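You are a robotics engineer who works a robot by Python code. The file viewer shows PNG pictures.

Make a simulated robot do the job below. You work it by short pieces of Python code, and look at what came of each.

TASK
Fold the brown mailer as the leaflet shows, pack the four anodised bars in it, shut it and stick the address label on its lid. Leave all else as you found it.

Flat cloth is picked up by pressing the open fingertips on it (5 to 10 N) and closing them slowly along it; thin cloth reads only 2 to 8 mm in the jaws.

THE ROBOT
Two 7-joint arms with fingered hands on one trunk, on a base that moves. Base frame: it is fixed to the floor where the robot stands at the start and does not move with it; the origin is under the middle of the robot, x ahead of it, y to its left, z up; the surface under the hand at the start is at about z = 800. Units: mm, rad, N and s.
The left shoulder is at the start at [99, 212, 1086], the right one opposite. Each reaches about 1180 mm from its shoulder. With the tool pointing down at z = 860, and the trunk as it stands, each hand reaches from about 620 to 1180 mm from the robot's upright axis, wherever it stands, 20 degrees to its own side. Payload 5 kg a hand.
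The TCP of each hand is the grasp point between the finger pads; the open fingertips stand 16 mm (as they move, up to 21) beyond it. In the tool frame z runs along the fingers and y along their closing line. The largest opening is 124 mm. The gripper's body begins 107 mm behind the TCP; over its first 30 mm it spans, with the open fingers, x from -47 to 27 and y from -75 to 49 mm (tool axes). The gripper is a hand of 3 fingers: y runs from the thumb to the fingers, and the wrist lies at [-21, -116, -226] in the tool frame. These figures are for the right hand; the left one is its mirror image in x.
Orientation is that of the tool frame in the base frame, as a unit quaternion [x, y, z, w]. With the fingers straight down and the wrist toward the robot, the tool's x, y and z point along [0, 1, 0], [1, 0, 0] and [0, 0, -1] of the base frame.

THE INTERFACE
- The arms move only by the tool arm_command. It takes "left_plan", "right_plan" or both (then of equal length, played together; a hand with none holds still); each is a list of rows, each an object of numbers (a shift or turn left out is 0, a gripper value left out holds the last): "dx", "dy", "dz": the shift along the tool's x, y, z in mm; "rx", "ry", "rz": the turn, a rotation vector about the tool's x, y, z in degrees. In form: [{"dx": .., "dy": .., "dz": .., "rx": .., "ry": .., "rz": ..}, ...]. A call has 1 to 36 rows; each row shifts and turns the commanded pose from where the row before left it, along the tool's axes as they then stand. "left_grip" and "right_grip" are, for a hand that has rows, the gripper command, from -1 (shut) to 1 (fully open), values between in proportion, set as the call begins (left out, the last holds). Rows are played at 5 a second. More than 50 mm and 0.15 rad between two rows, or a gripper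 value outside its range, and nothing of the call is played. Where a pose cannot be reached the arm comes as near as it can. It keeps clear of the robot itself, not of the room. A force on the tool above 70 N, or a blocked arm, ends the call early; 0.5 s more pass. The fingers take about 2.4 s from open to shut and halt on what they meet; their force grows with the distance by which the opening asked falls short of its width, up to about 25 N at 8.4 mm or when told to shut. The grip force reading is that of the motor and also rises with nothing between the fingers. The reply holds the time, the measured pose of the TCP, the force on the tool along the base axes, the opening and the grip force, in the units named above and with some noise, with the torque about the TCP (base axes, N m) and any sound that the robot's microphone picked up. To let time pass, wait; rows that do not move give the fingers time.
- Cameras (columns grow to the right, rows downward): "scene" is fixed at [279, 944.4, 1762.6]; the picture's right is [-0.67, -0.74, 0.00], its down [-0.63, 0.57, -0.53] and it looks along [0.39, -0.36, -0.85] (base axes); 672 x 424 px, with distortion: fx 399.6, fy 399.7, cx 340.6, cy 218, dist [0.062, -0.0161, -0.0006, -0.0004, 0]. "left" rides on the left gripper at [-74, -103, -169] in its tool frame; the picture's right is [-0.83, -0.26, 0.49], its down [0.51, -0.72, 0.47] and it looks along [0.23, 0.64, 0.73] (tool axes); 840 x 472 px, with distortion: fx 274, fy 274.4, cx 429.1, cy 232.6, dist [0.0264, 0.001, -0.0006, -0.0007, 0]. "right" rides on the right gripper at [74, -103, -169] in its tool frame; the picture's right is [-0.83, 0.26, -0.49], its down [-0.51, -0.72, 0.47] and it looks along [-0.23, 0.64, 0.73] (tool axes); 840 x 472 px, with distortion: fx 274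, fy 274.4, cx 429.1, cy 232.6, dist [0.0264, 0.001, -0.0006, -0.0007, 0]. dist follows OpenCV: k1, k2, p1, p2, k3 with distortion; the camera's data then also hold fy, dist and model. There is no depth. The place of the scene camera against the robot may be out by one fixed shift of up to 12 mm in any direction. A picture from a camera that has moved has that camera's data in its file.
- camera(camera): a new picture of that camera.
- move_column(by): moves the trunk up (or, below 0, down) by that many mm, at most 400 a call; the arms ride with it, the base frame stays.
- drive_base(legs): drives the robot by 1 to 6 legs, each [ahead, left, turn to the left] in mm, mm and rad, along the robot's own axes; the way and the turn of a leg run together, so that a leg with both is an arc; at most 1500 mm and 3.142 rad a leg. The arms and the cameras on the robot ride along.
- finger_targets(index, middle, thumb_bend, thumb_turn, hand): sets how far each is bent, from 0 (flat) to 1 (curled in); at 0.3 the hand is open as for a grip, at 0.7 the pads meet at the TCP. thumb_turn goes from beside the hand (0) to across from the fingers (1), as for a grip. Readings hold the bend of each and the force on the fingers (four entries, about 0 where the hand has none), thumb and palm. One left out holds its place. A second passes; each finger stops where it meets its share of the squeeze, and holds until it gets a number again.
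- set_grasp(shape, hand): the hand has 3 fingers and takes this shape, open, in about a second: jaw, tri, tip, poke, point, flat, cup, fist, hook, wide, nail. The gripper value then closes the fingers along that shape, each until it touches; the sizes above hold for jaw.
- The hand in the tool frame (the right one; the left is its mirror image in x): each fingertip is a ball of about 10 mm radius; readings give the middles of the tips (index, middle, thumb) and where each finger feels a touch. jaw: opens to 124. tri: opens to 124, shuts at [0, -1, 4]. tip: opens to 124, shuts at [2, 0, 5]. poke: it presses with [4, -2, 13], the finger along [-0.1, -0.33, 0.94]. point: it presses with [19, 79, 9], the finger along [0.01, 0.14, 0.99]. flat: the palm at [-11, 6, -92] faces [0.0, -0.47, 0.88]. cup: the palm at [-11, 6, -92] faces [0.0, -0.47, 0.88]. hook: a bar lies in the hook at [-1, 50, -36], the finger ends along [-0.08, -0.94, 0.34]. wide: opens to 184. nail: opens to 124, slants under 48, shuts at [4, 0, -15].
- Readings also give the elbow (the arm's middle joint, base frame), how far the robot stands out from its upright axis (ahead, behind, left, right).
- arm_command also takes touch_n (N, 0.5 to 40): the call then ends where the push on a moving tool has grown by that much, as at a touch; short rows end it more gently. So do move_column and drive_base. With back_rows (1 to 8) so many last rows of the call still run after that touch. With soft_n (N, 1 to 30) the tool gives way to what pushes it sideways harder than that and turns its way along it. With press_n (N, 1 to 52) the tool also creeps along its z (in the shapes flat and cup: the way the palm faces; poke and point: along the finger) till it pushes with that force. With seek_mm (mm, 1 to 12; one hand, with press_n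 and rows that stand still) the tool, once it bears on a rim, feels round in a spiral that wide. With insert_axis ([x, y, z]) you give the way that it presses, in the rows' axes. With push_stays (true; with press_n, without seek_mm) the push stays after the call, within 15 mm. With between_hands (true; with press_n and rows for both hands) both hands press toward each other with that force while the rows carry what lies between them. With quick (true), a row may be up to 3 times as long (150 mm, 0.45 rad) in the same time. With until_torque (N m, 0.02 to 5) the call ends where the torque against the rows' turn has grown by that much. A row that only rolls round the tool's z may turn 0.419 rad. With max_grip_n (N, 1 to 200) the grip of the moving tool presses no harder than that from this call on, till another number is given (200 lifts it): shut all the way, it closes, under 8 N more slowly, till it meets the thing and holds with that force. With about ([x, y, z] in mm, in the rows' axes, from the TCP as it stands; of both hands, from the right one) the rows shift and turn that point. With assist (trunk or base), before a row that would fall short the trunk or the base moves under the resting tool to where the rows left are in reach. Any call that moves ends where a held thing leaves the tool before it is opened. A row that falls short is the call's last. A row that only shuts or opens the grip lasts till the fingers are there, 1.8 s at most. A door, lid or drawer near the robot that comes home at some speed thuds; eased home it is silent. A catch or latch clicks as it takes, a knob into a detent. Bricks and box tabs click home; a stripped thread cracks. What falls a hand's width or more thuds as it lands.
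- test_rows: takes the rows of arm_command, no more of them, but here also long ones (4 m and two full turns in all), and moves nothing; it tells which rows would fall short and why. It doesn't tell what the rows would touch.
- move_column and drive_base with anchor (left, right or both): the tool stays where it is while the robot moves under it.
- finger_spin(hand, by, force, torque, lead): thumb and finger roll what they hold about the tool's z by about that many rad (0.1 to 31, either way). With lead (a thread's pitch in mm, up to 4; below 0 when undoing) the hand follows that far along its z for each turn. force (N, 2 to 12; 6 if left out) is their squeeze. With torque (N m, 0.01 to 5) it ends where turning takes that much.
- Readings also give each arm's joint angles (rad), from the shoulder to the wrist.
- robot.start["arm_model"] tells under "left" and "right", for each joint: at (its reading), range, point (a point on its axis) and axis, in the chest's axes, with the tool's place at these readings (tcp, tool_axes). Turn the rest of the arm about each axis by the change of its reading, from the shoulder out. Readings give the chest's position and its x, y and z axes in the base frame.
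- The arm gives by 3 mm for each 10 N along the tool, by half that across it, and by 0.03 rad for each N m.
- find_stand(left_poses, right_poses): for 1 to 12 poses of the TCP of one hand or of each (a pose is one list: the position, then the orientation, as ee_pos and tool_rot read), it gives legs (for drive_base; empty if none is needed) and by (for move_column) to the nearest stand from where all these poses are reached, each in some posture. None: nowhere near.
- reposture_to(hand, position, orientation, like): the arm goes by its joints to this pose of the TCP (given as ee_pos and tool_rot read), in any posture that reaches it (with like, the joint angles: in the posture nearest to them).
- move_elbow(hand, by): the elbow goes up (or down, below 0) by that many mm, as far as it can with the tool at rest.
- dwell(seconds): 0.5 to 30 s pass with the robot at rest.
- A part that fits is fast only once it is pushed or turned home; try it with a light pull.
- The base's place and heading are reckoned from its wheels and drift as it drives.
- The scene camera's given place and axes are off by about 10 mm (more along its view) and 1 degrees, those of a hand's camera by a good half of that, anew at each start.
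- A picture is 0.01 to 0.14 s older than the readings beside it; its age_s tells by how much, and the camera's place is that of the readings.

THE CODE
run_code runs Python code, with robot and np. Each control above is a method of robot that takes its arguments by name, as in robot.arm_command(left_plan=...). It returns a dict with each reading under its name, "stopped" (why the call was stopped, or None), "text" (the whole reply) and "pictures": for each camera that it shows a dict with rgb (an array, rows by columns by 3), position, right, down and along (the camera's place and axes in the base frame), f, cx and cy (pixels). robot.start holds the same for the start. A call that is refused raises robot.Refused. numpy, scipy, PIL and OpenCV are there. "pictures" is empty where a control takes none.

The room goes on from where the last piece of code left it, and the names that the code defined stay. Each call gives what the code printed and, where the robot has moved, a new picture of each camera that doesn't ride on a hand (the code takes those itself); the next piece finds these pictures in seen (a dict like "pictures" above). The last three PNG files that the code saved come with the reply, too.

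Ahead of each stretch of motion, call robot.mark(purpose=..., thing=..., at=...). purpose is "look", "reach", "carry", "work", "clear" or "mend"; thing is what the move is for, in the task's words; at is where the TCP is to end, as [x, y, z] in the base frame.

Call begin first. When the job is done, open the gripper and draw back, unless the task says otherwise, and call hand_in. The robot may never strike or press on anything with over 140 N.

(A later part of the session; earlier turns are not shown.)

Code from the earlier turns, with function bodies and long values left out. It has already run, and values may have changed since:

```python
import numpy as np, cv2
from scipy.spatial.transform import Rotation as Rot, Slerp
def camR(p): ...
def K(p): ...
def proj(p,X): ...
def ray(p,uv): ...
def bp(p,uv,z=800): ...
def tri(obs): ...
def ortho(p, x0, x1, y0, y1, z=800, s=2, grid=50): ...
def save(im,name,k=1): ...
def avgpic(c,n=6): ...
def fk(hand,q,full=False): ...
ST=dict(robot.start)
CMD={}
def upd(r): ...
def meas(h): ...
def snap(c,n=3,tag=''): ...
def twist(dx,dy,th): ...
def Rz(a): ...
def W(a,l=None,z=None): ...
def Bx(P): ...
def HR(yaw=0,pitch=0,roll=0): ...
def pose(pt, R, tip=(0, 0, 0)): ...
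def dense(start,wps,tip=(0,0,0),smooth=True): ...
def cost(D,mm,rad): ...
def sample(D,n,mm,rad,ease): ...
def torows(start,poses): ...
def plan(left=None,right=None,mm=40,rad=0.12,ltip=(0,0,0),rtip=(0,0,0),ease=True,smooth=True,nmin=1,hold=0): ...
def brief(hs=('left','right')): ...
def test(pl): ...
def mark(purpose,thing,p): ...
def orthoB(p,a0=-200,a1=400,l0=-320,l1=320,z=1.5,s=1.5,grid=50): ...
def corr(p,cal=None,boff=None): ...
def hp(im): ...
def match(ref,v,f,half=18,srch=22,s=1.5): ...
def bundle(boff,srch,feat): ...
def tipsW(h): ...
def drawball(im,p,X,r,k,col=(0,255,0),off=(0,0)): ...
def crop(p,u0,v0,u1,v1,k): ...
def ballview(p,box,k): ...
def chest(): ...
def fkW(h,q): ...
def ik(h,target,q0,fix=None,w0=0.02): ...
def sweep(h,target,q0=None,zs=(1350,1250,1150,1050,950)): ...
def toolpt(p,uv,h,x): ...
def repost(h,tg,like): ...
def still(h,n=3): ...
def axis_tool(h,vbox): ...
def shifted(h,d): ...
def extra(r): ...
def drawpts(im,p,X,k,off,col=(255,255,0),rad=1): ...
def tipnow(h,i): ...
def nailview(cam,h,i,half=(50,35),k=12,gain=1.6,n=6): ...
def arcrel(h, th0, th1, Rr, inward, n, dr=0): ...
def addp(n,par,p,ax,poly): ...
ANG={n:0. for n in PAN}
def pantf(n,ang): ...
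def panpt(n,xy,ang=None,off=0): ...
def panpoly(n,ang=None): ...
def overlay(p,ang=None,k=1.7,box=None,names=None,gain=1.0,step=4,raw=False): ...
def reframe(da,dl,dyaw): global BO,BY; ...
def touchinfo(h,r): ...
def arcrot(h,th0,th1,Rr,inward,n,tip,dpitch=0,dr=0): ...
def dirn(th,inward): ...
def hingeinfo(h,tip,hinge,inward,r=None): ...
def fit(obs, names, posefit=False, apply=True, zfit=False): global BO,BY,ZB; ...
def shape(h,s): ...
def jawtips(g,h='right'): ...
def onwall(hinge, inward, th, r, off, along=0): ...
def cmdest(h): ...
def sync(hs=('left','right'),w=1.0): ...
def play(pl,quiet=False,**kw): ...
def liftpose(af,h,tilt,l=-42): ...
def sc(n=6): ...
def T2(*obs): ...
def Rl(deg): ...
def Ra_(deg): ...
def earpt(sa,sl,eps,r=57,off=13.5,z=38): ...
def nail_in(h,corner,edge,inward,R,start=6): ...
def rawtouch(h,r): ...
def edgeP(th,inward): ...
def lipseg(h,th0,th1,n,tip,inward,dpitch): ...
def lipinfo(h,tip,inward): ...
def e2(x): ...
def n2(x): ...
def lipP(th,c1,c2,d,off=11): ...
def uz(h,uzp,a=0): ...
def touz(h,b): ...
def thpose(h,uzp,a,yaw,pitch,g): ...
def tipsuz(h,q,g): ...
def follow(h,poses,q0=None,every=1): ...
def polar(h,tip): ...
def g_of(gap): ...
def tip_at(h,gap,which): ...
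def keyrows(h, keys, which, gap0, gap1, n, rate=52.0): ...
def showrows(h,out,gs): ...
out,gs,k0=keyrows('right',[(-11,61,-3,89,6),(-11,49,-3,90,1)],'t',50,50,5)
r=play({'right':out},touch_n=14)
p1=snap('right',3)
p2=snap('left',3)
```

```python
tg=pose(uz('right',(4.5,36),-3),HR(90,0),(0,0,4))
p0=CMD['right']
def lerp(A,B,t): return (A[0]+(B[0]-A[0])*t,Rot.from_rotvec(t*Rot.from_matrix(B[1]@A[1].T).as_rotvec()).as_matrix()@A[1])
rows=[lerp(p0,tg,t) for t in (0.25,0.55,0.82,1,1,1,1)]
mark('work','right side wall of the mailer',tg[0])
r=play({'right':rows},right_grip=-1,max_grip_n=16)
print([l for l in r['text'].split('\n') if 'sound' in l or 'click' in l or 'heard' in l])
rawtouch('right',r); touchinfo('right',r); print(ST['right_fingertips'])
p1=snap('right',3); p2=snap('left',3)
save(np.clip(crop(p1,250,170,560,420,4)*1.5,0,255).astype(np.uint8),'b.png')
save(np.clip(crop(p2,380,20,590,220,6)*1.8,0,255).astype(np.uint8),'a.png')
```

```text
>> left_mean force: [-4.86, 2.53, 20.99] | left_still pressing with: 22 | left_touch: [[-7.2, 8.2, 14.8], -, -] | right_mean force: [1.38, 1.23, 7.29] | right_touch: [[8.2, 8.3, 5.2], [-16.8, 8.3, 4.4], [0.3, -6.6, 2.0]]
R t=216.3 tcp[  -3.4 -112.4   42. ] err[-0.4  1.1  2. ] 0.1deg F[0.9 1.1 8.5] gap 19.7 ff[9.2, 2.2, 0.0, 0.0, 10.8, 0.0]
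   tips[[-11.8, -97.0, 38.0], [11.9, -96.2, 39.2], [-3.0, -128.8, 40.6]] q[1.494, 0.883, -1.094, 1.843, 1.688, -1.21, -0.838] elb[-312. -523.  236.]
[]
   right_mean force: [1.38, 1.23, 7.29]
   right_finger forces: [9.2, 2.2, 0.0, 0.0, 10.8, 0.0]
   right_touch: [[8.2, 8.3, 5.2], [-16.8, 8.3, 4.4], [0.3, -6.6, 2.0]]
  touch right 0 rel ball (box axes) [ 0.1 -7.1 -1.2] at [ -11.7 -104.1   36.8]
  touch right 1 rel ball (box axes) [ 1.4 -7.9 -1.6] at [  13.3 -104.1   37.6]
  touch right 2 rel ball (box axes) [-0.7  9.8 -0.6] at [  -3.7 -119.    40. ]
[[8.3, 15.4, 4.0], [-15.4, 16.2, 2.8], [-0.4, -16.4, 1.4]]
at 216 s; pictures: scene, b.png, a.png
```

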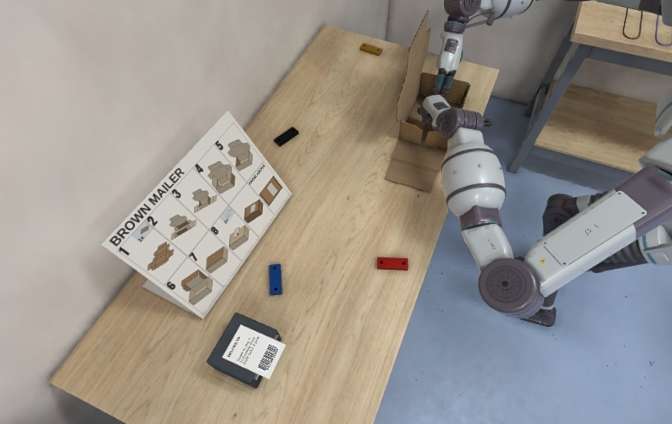

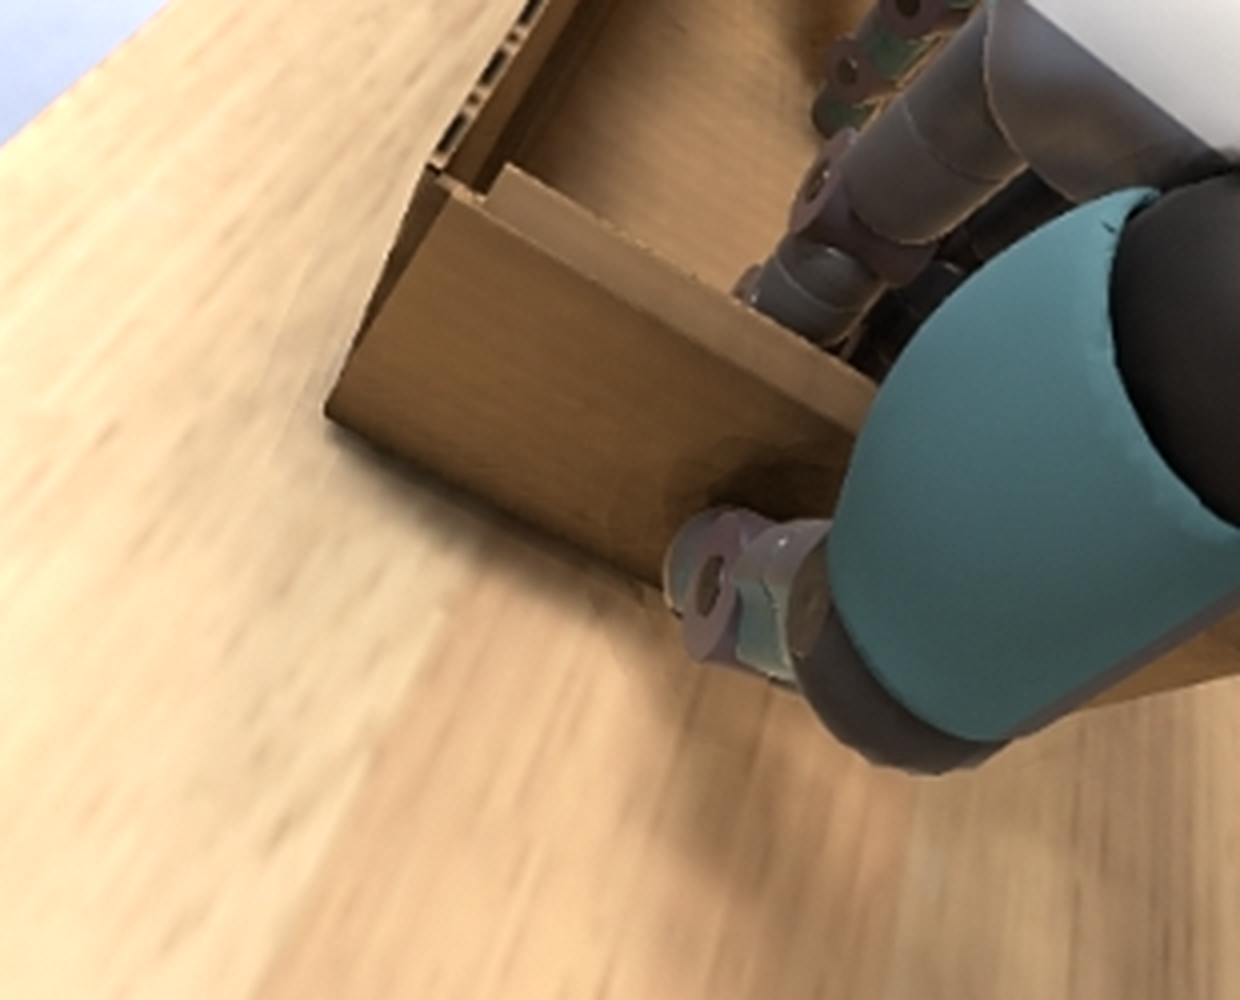

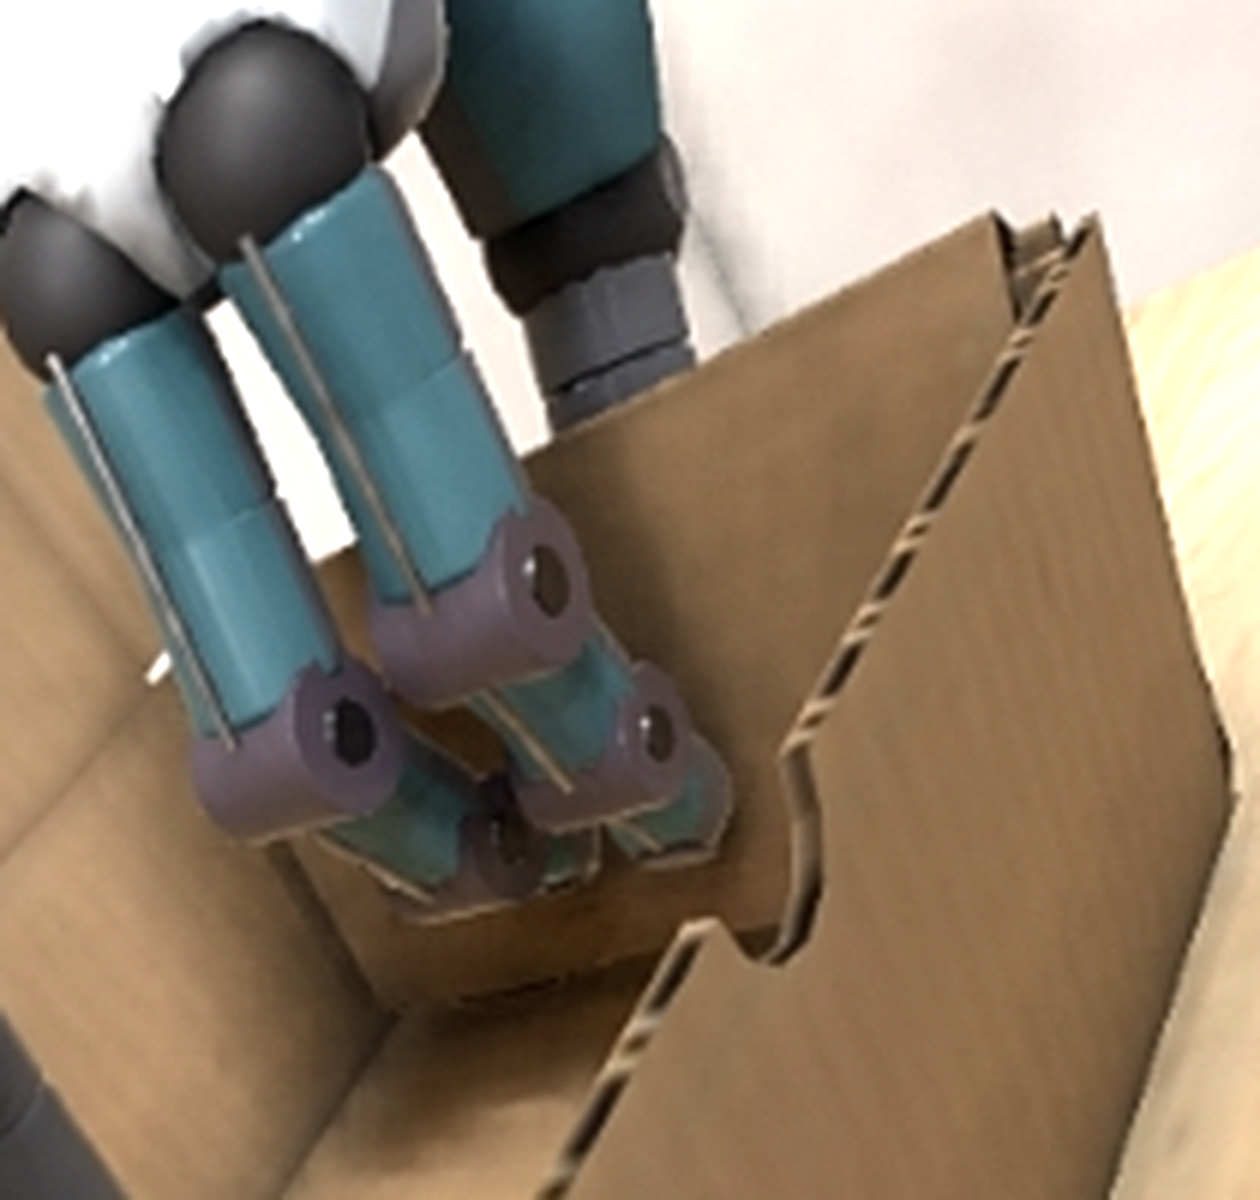

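```python
p1=snap('right',6); p2=snap('left',8)
ANG.update(sideR=90,brR=50,inR=120)
obs=[(p1,'inR',(-74,-207),(508,165),4,(250,170)),(p1,'brR',(-74,-199),(487,205),4,(250,170)),(p1,'sideR',(-77.5,-199),(452,193),4,(250,170)),
     (p2,'inR',(-74,-207),(995,214),6,(380,20)),(p2,'sideR',(-77.5,-199),(1055,217),6,(380,20)),(p2,'inR',(70.5,-285),(385,1012),6,(380,20))]
fit(obs,['sideR','brR','inR'])
for n,xy in [('sideR',(0,-199)),('inR',(0,-207)),('inR',(0,-285))]: print(touz('right',panpt(n,xy)).round(1))
save(np.clip(crop(p2,425,150,525,210,12)*2.8,0,255).astype(np.uint8),'a.png')
save(overlay(p2,k=12,box=(425,150,525,210),gain=2.8,step=2),'c.png')
save(np.clip(crop(p1,335,195,415,255,14)*1.8,0,255).astype(np.uint8),'b.png')
```

```text
{'sideR': np.float64(90.5), 'brR': np.float64(49.1), 'inR': np.float64(119.7)} res [0.6, -1.4, -1.4, 0.5, 1.9, 0.4, 3.0, 0.1, 2.9, 0.6, -0.2, -0.3]
[ 0.7 82.3]
[ 6.8 87.5]
[21.3 10.9]
at 216 s; pictures: a.png, c.png, b.png
```

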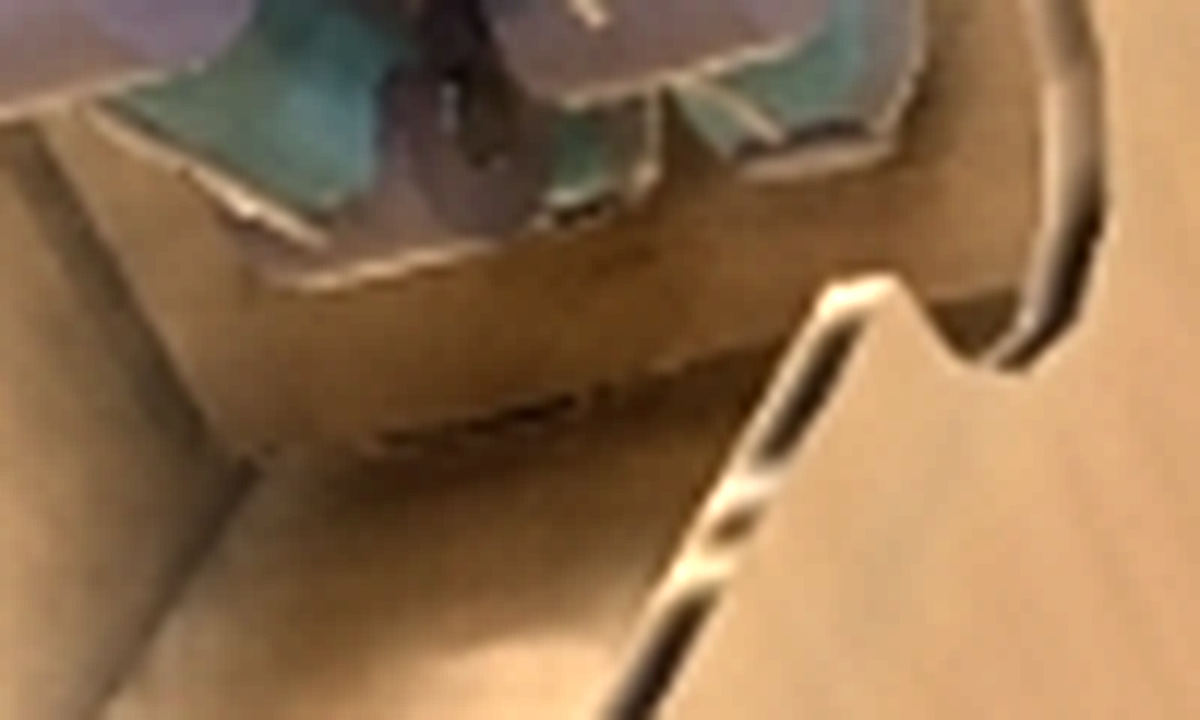

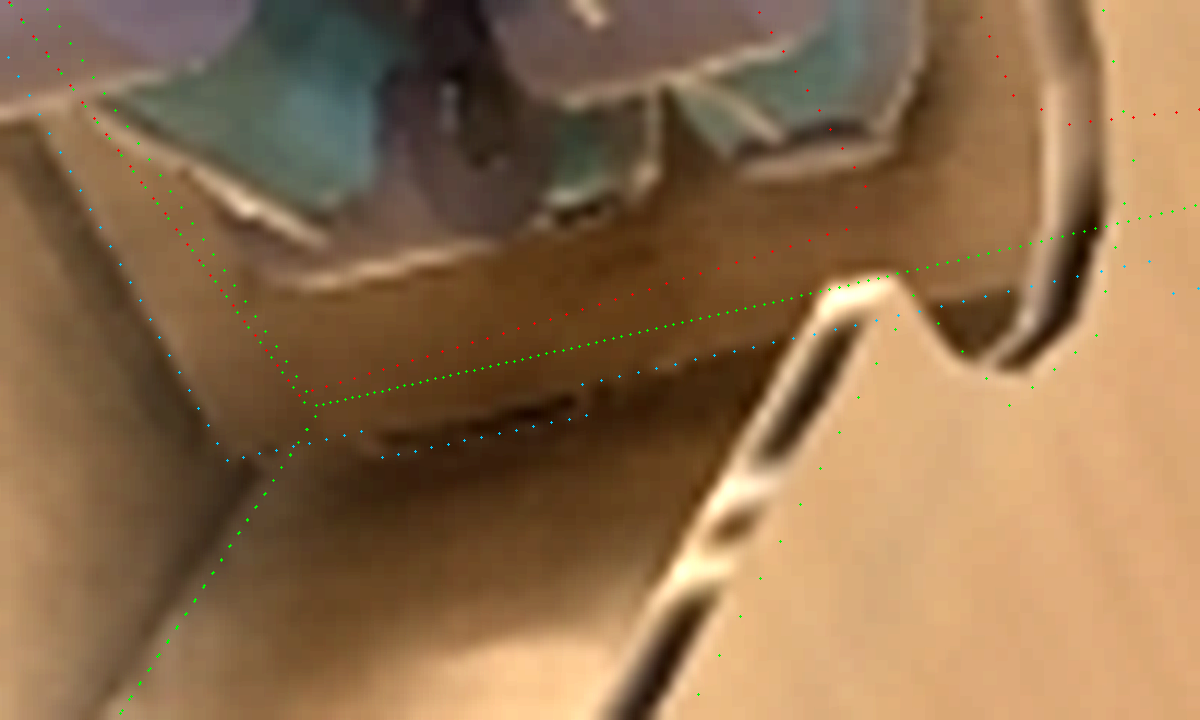

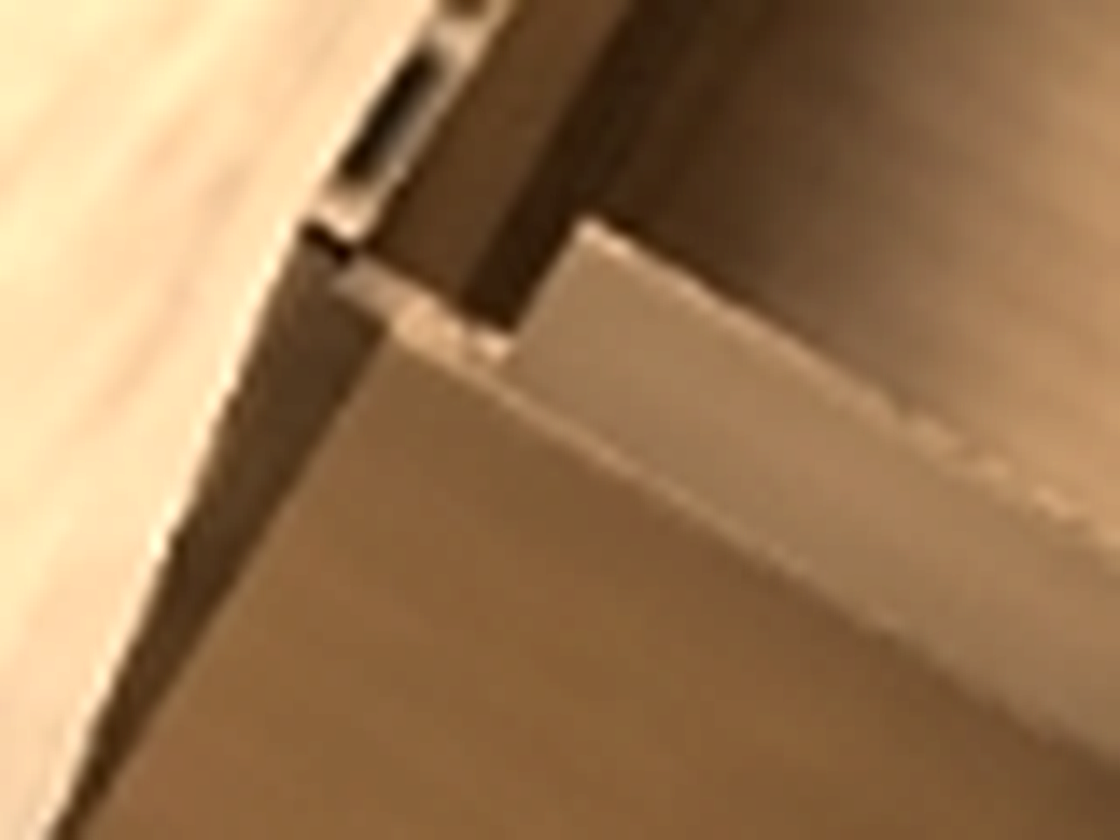

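```python
def sounds(r): return [l for l in r['text'].split('\n') if any(w in l.lower() for w in('sound','click','hear','thud','micro'))]
mark('work','right side wall of the mailer',W(-3,-113,34))
rows=[shifted('right',(0,-0.3*i,-1.2*i)) for i in range(1,6)]; rows+=[rows[-1]]*3
r=play({'right':rows},right_grip=-1,max_grip_n=200)
print(sounds(r)); rawtouch('right',r); touchinfo('right',r); print(ST['right_fingertips'],ST['right_gripper_force'])
p1=snap('right',4); p2=snap('left',6)
save(np.clip(crop(p1,250,150,560,400,4)*1.5,0,255).astype(np.uint8),'b.png')
save(np.clip(crop(p2,380,20,590,220,6)*2.0,0,255).astype(np.uint8),'a.png')
```

```text
>> left_mean force: [-4.33, 3.3, 20.86] | left_still pressing with: 22 | left_touch: [[-7.7, 9.3, 14.7], -, -] | right_mean force: [2.13, -1.5, 15.52] | right_touch: [[9.5, 6.1, 4.6], [-16.6, 6.4, 2.9], [1.5, -6.7, 0.6]]
R t=218.0 tcp[  -1.2 -113.6   40.5] err[2.1 1.  6.8] 0.2deg F[ 1.4 -2.7 13.9] gap 15.7 ff[14.8, 3.8, 0.0, 0.1, 20.9, 0.0]
   tips[[-10.9, -101.6, 37.3], [15.0, -100.3, 38.4], [-2.1, -127.1, 39.3]] q[1.491, 0.883, -1.093, 1.84, 1.686, -1.208, -0.843] elb[-312. -522.  237.]
[]
   right_mean force: [2.13, -1.5, 15.52]
   right_finger forces: [14.8, 3.8, 0.0, 0.1, 20.9, 0.0]
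   right_touch: [[9.5, 6.1, 4.6], [-16.6, 6.4, 2.9], [1.5, -6.7, 0.6]]
  touch right 0 rel ball (box axes) [ 0.2 -5.9 -1.4] at [ -10.7 -107.5   35.9]
  touch right 1 rel ball (box axes) [ 0.4 -6.9 -0.8] at [  15.4 -107.2   37.6]
  touch right 2 rel ball (box axes) [-0.7  6.8  0.6] at [  -2.7 -120.3   39.9]
[[9.7, 12.0, 3.2], [-16.2, 13.3, 2.1], [0.8, -13.5, 1.2]] 25.0
at 218 s; pictures: scene, b.png, a.png
```

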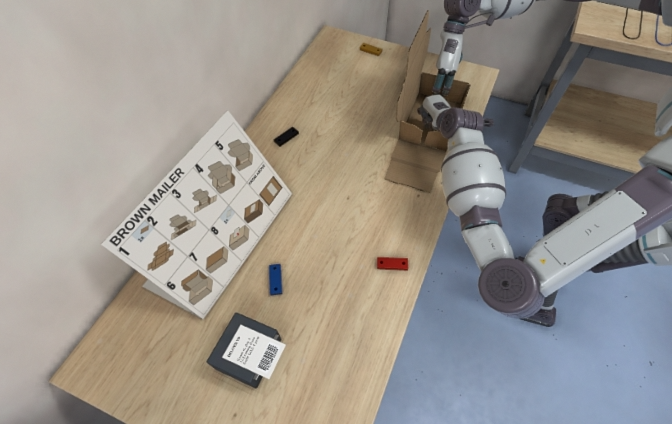

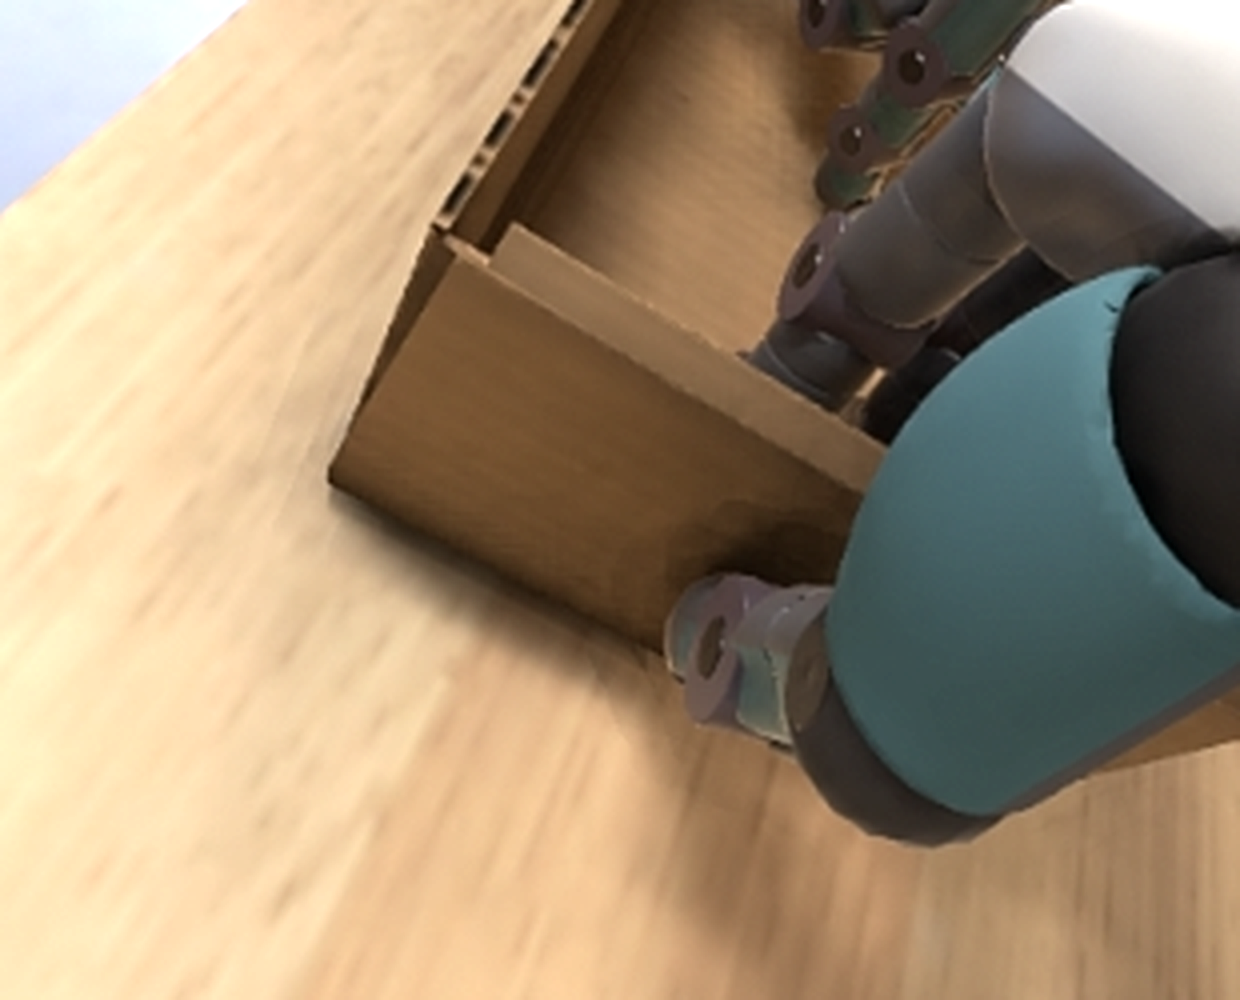

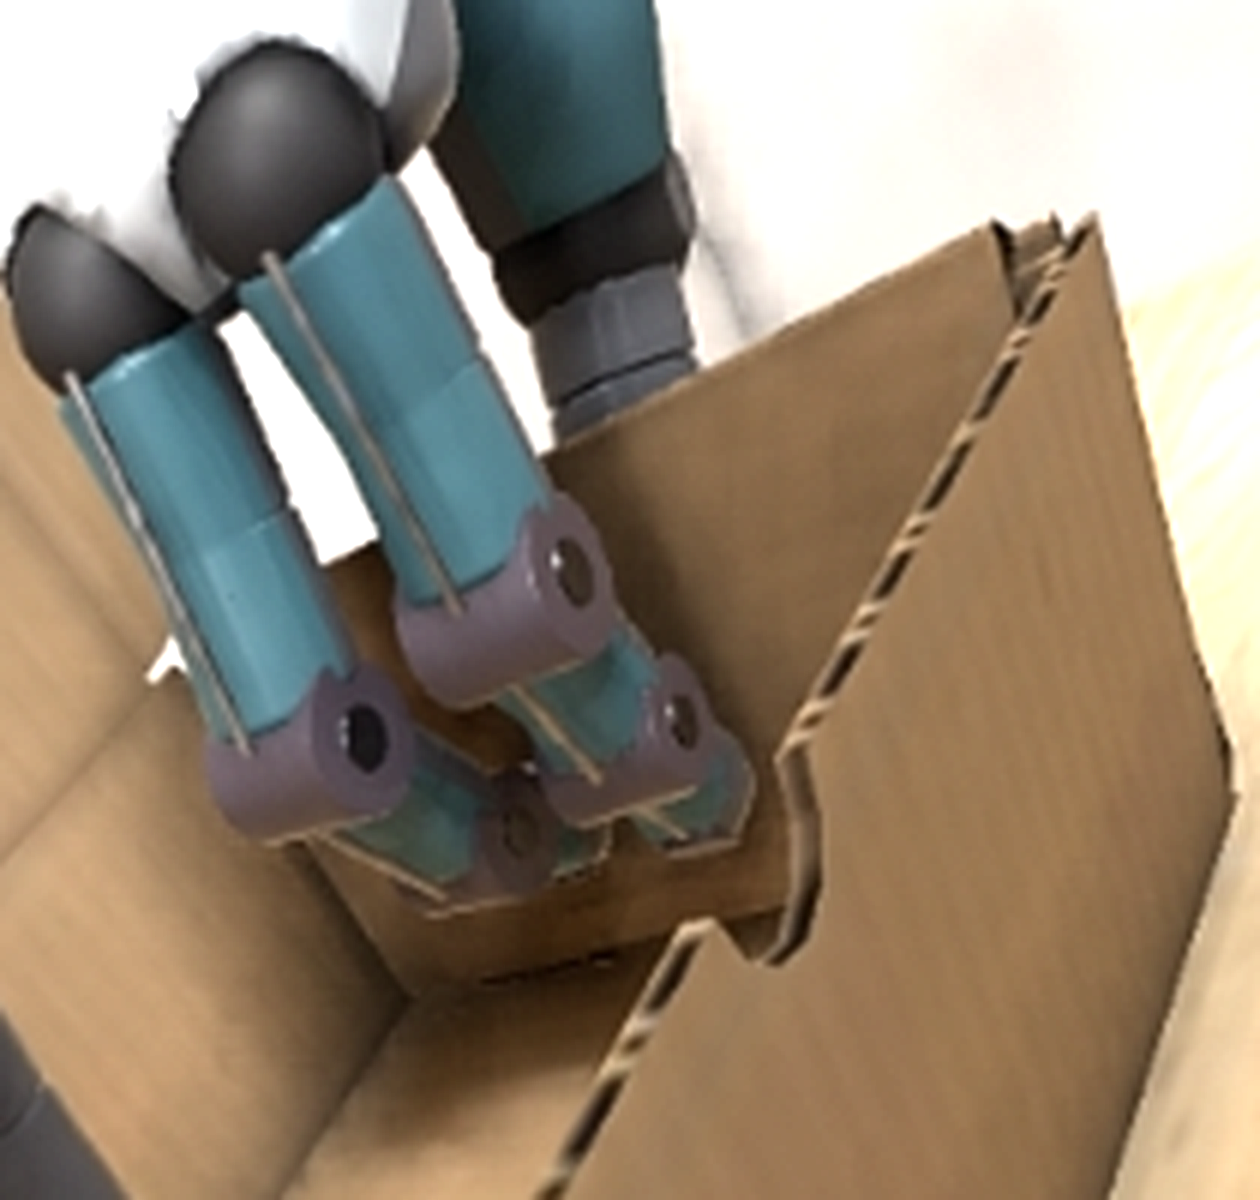

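```python
save(np.clip(crop(p2,425,150,525,210,12)*3.0,0,255).astype(np.uint8),'a.png')
save(np.clip(crop(p1,335,190,415,250,14)*1.8,0,255).astype(np.uint8),'b.png')
save(np.clip(crop(p2,525,45,575,85,20)*2.2,0,255).astype(np.uint8),'c.png')
obs=[(p1,'inR',(-74,-207),(515,224),4,(250,150)),(p1,'brR',(-74,-199),(490,264),4,(250,150)),(p1,'sideR',(-77.5,-199),(456,256),4,(250,150)),
     (p2,'inR',(-74,-207),(992,222),6,(380,20)),(p2,'sideR',(-77.5,-199),(1055,217),6,(380,20)),(p2,'inR',(70.5,-285),(405,995),6,(380,20))]
fit(obs,['sideR','brR','inR'])
for n,xy in [('sideR',(0,-199)),('inR',(0,-207)),('inR',(0,-285))]: print(touz('right',panpt(n,xy)).round(1))
```

```text
{'sideR': np.float64(89.8), 'brR': np.float64(59.6), 'inR': np.float64(114.9)} res [-0.1, -1.4, -1.1, 0.7, 1.9, -0.6, 4.0, 0.0, 3.2, -0.3, -0.1, -0.0]
[-0.3 82.3]
[ 6.6 86.4]
[14.4  8.8]
at 218 s; pictures: a.png, b.png, c.png
```

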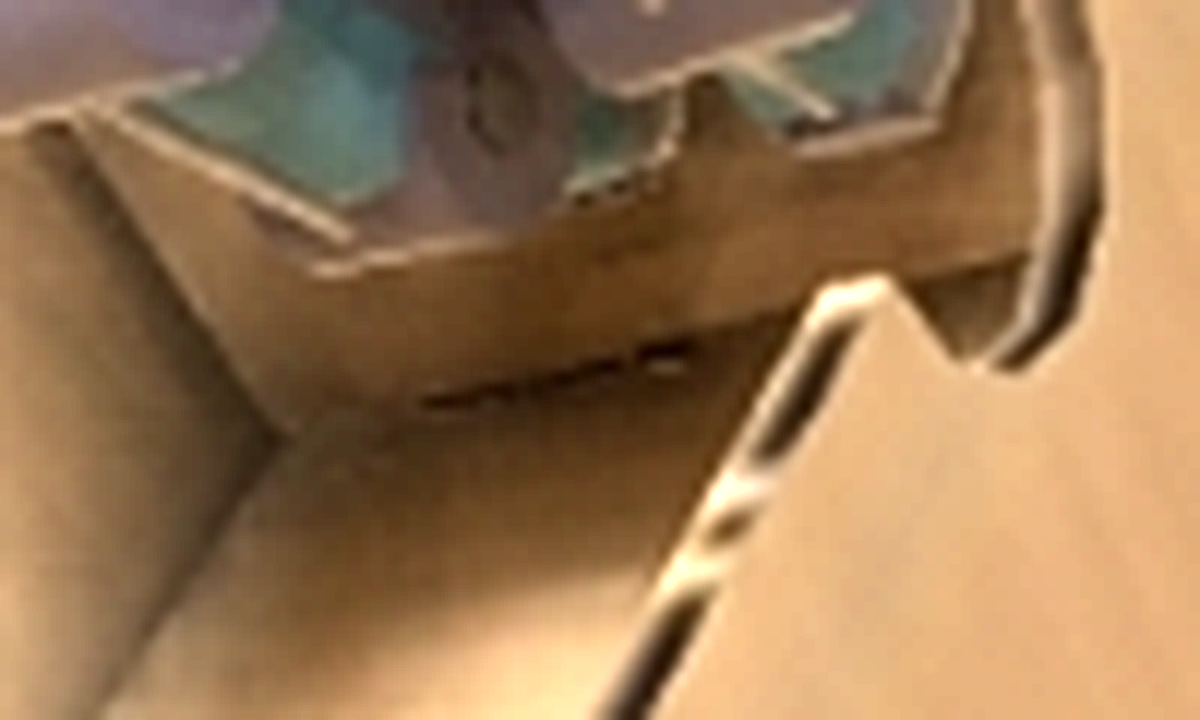

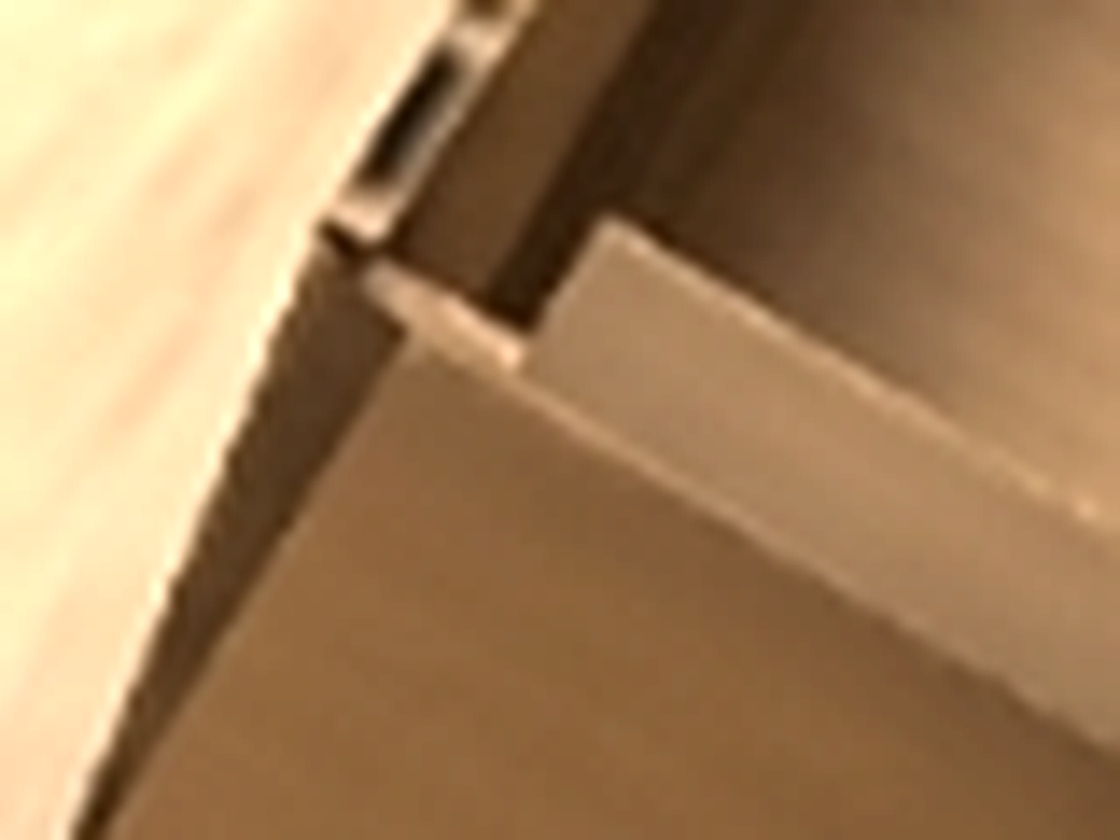

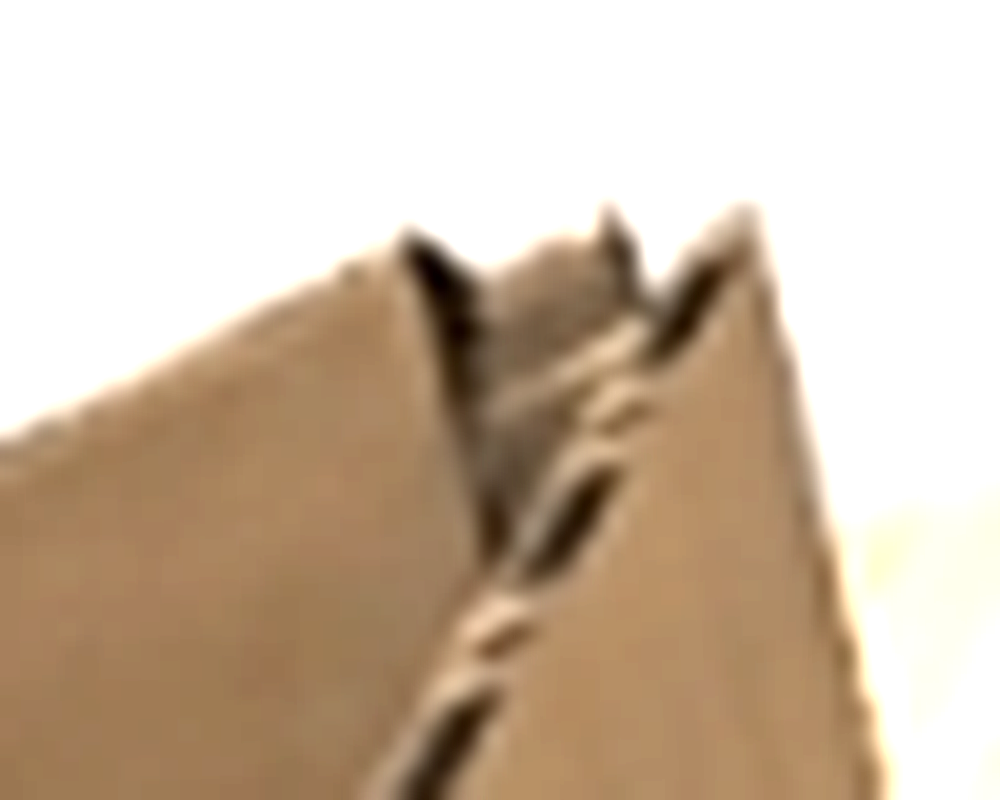

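```python
tg=pose(uz('right',(4.5,19),-3),HR(90,-2),(0,0,4))
mark('work','right side wall of the mailer',tg[0])
p0=CMD['right']
rows=[lerp(p0,tg,t) for t in (0.0,0.15,0.4,0.65,0.87,1)]
r=play({'right':rows},right_grip=-1,max_grip_n=7)
print(sounds(r)); print(ST['right_fingertips'],ST['right_gripper_force'])
p1=snap('right',3)
save(np.clip(crop(p1,250,100,600,380,3.6)*1.5,0,255).astype(np.uint8),'c.png')
if np.linalg.norm(ST['right_contact_force'])<30:
    r=play(still('right',5),right_grip=-1,max_grip_n=200)
    print(sounds(r)); rawtouch('right',r); print(ST['right_fingertips'],ST['right_gripper_force'])
p1=snap('right',4); p2=snap('left',6)
save(np.clip(crop(p1,250,100,600,380,3.6)*1.5,0,255).astype(np.uint8),'b.png')
save(np.clip(crop(p2,380,20,590,220,6)*2.0,0,255).astype(np.uint8),'a.png')
```

```text
>> left_still pressing with: 22 | left_touch: [[-7.3, 9.4, 15.2], -, -] | right_touch: [[7.8, 5.6, 3.7], -, [0.3, -6.4, 2.1]]
R t=219.4 tcp[  -4.3 -113.8   24.3] err[-1.3 -0.4  1.3] 0.2deg F[0.7 1.7 5.1] gap 15.6 ff[4.7, 0.1, 0.1, 0.1, 2.8, 0.0]
   tips[[-12.5, -101.9, 20.8], [10.8, -99.2, 20.4], [-4.2, -130.1, 22.1]] q[1.487, 0.873, -1.114, 1.838, 1.642, -1.213, -0.826] elb[-306. -518.  233.]
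[]
[[8.2, 12.0, 3.1], [-15.1, 14.7, 3.3], [-0.1, -16.2, 2.8]] 7.0
  >> left_mean force: [-4.1, 2.65, 20.82] | left_still pressing with: 22 | left_touch: [[-6.8, 8.7, 15.5], -, -] | right_mean force: [-0.1, -0.85, 5.21] | right_touch: [[7.9, 3.1, 3.4], [-15.5, 3.9, 2.3], [0.3, -6.2, 1.8]]
R t=220.5 tcp[  -4.  -113.9   23.8] err[-0.2 -0.2  0.9] 0.3deg F[-0.4 -0.8  6.3] gap 9.7 ff[14.0, 3.7, 0.0, 0.0, 19.5, 0.0]
   tips[[-12.1, -104.1, 19.7], [11.9, -103.7, 20.9], [-4.4, -126.9, 23.0]] q[1.487, 0.873, -1.114, 1.838, 1.642, -1.213, -0.826] elb[-312. -517.  230.]
[]
   right_mean force: [-0.1, -0.85, 5.21]
   right_finger forces: [14.0, 3.7, 0.0, 0.0, 19.5, 0.0]
   right_touch: [[7.9, 3.1, 3.4], [-15.5, 3.9, 2.3], [0.3, -6.2, 1.8]]
[[8.1, 10.0, 3.7], [-15.9, 10.4, 2.4], [0.4, -12.9, 1.3]] 25.3
at 221 s; pictures: scene, c.png, b.png, a.png
```

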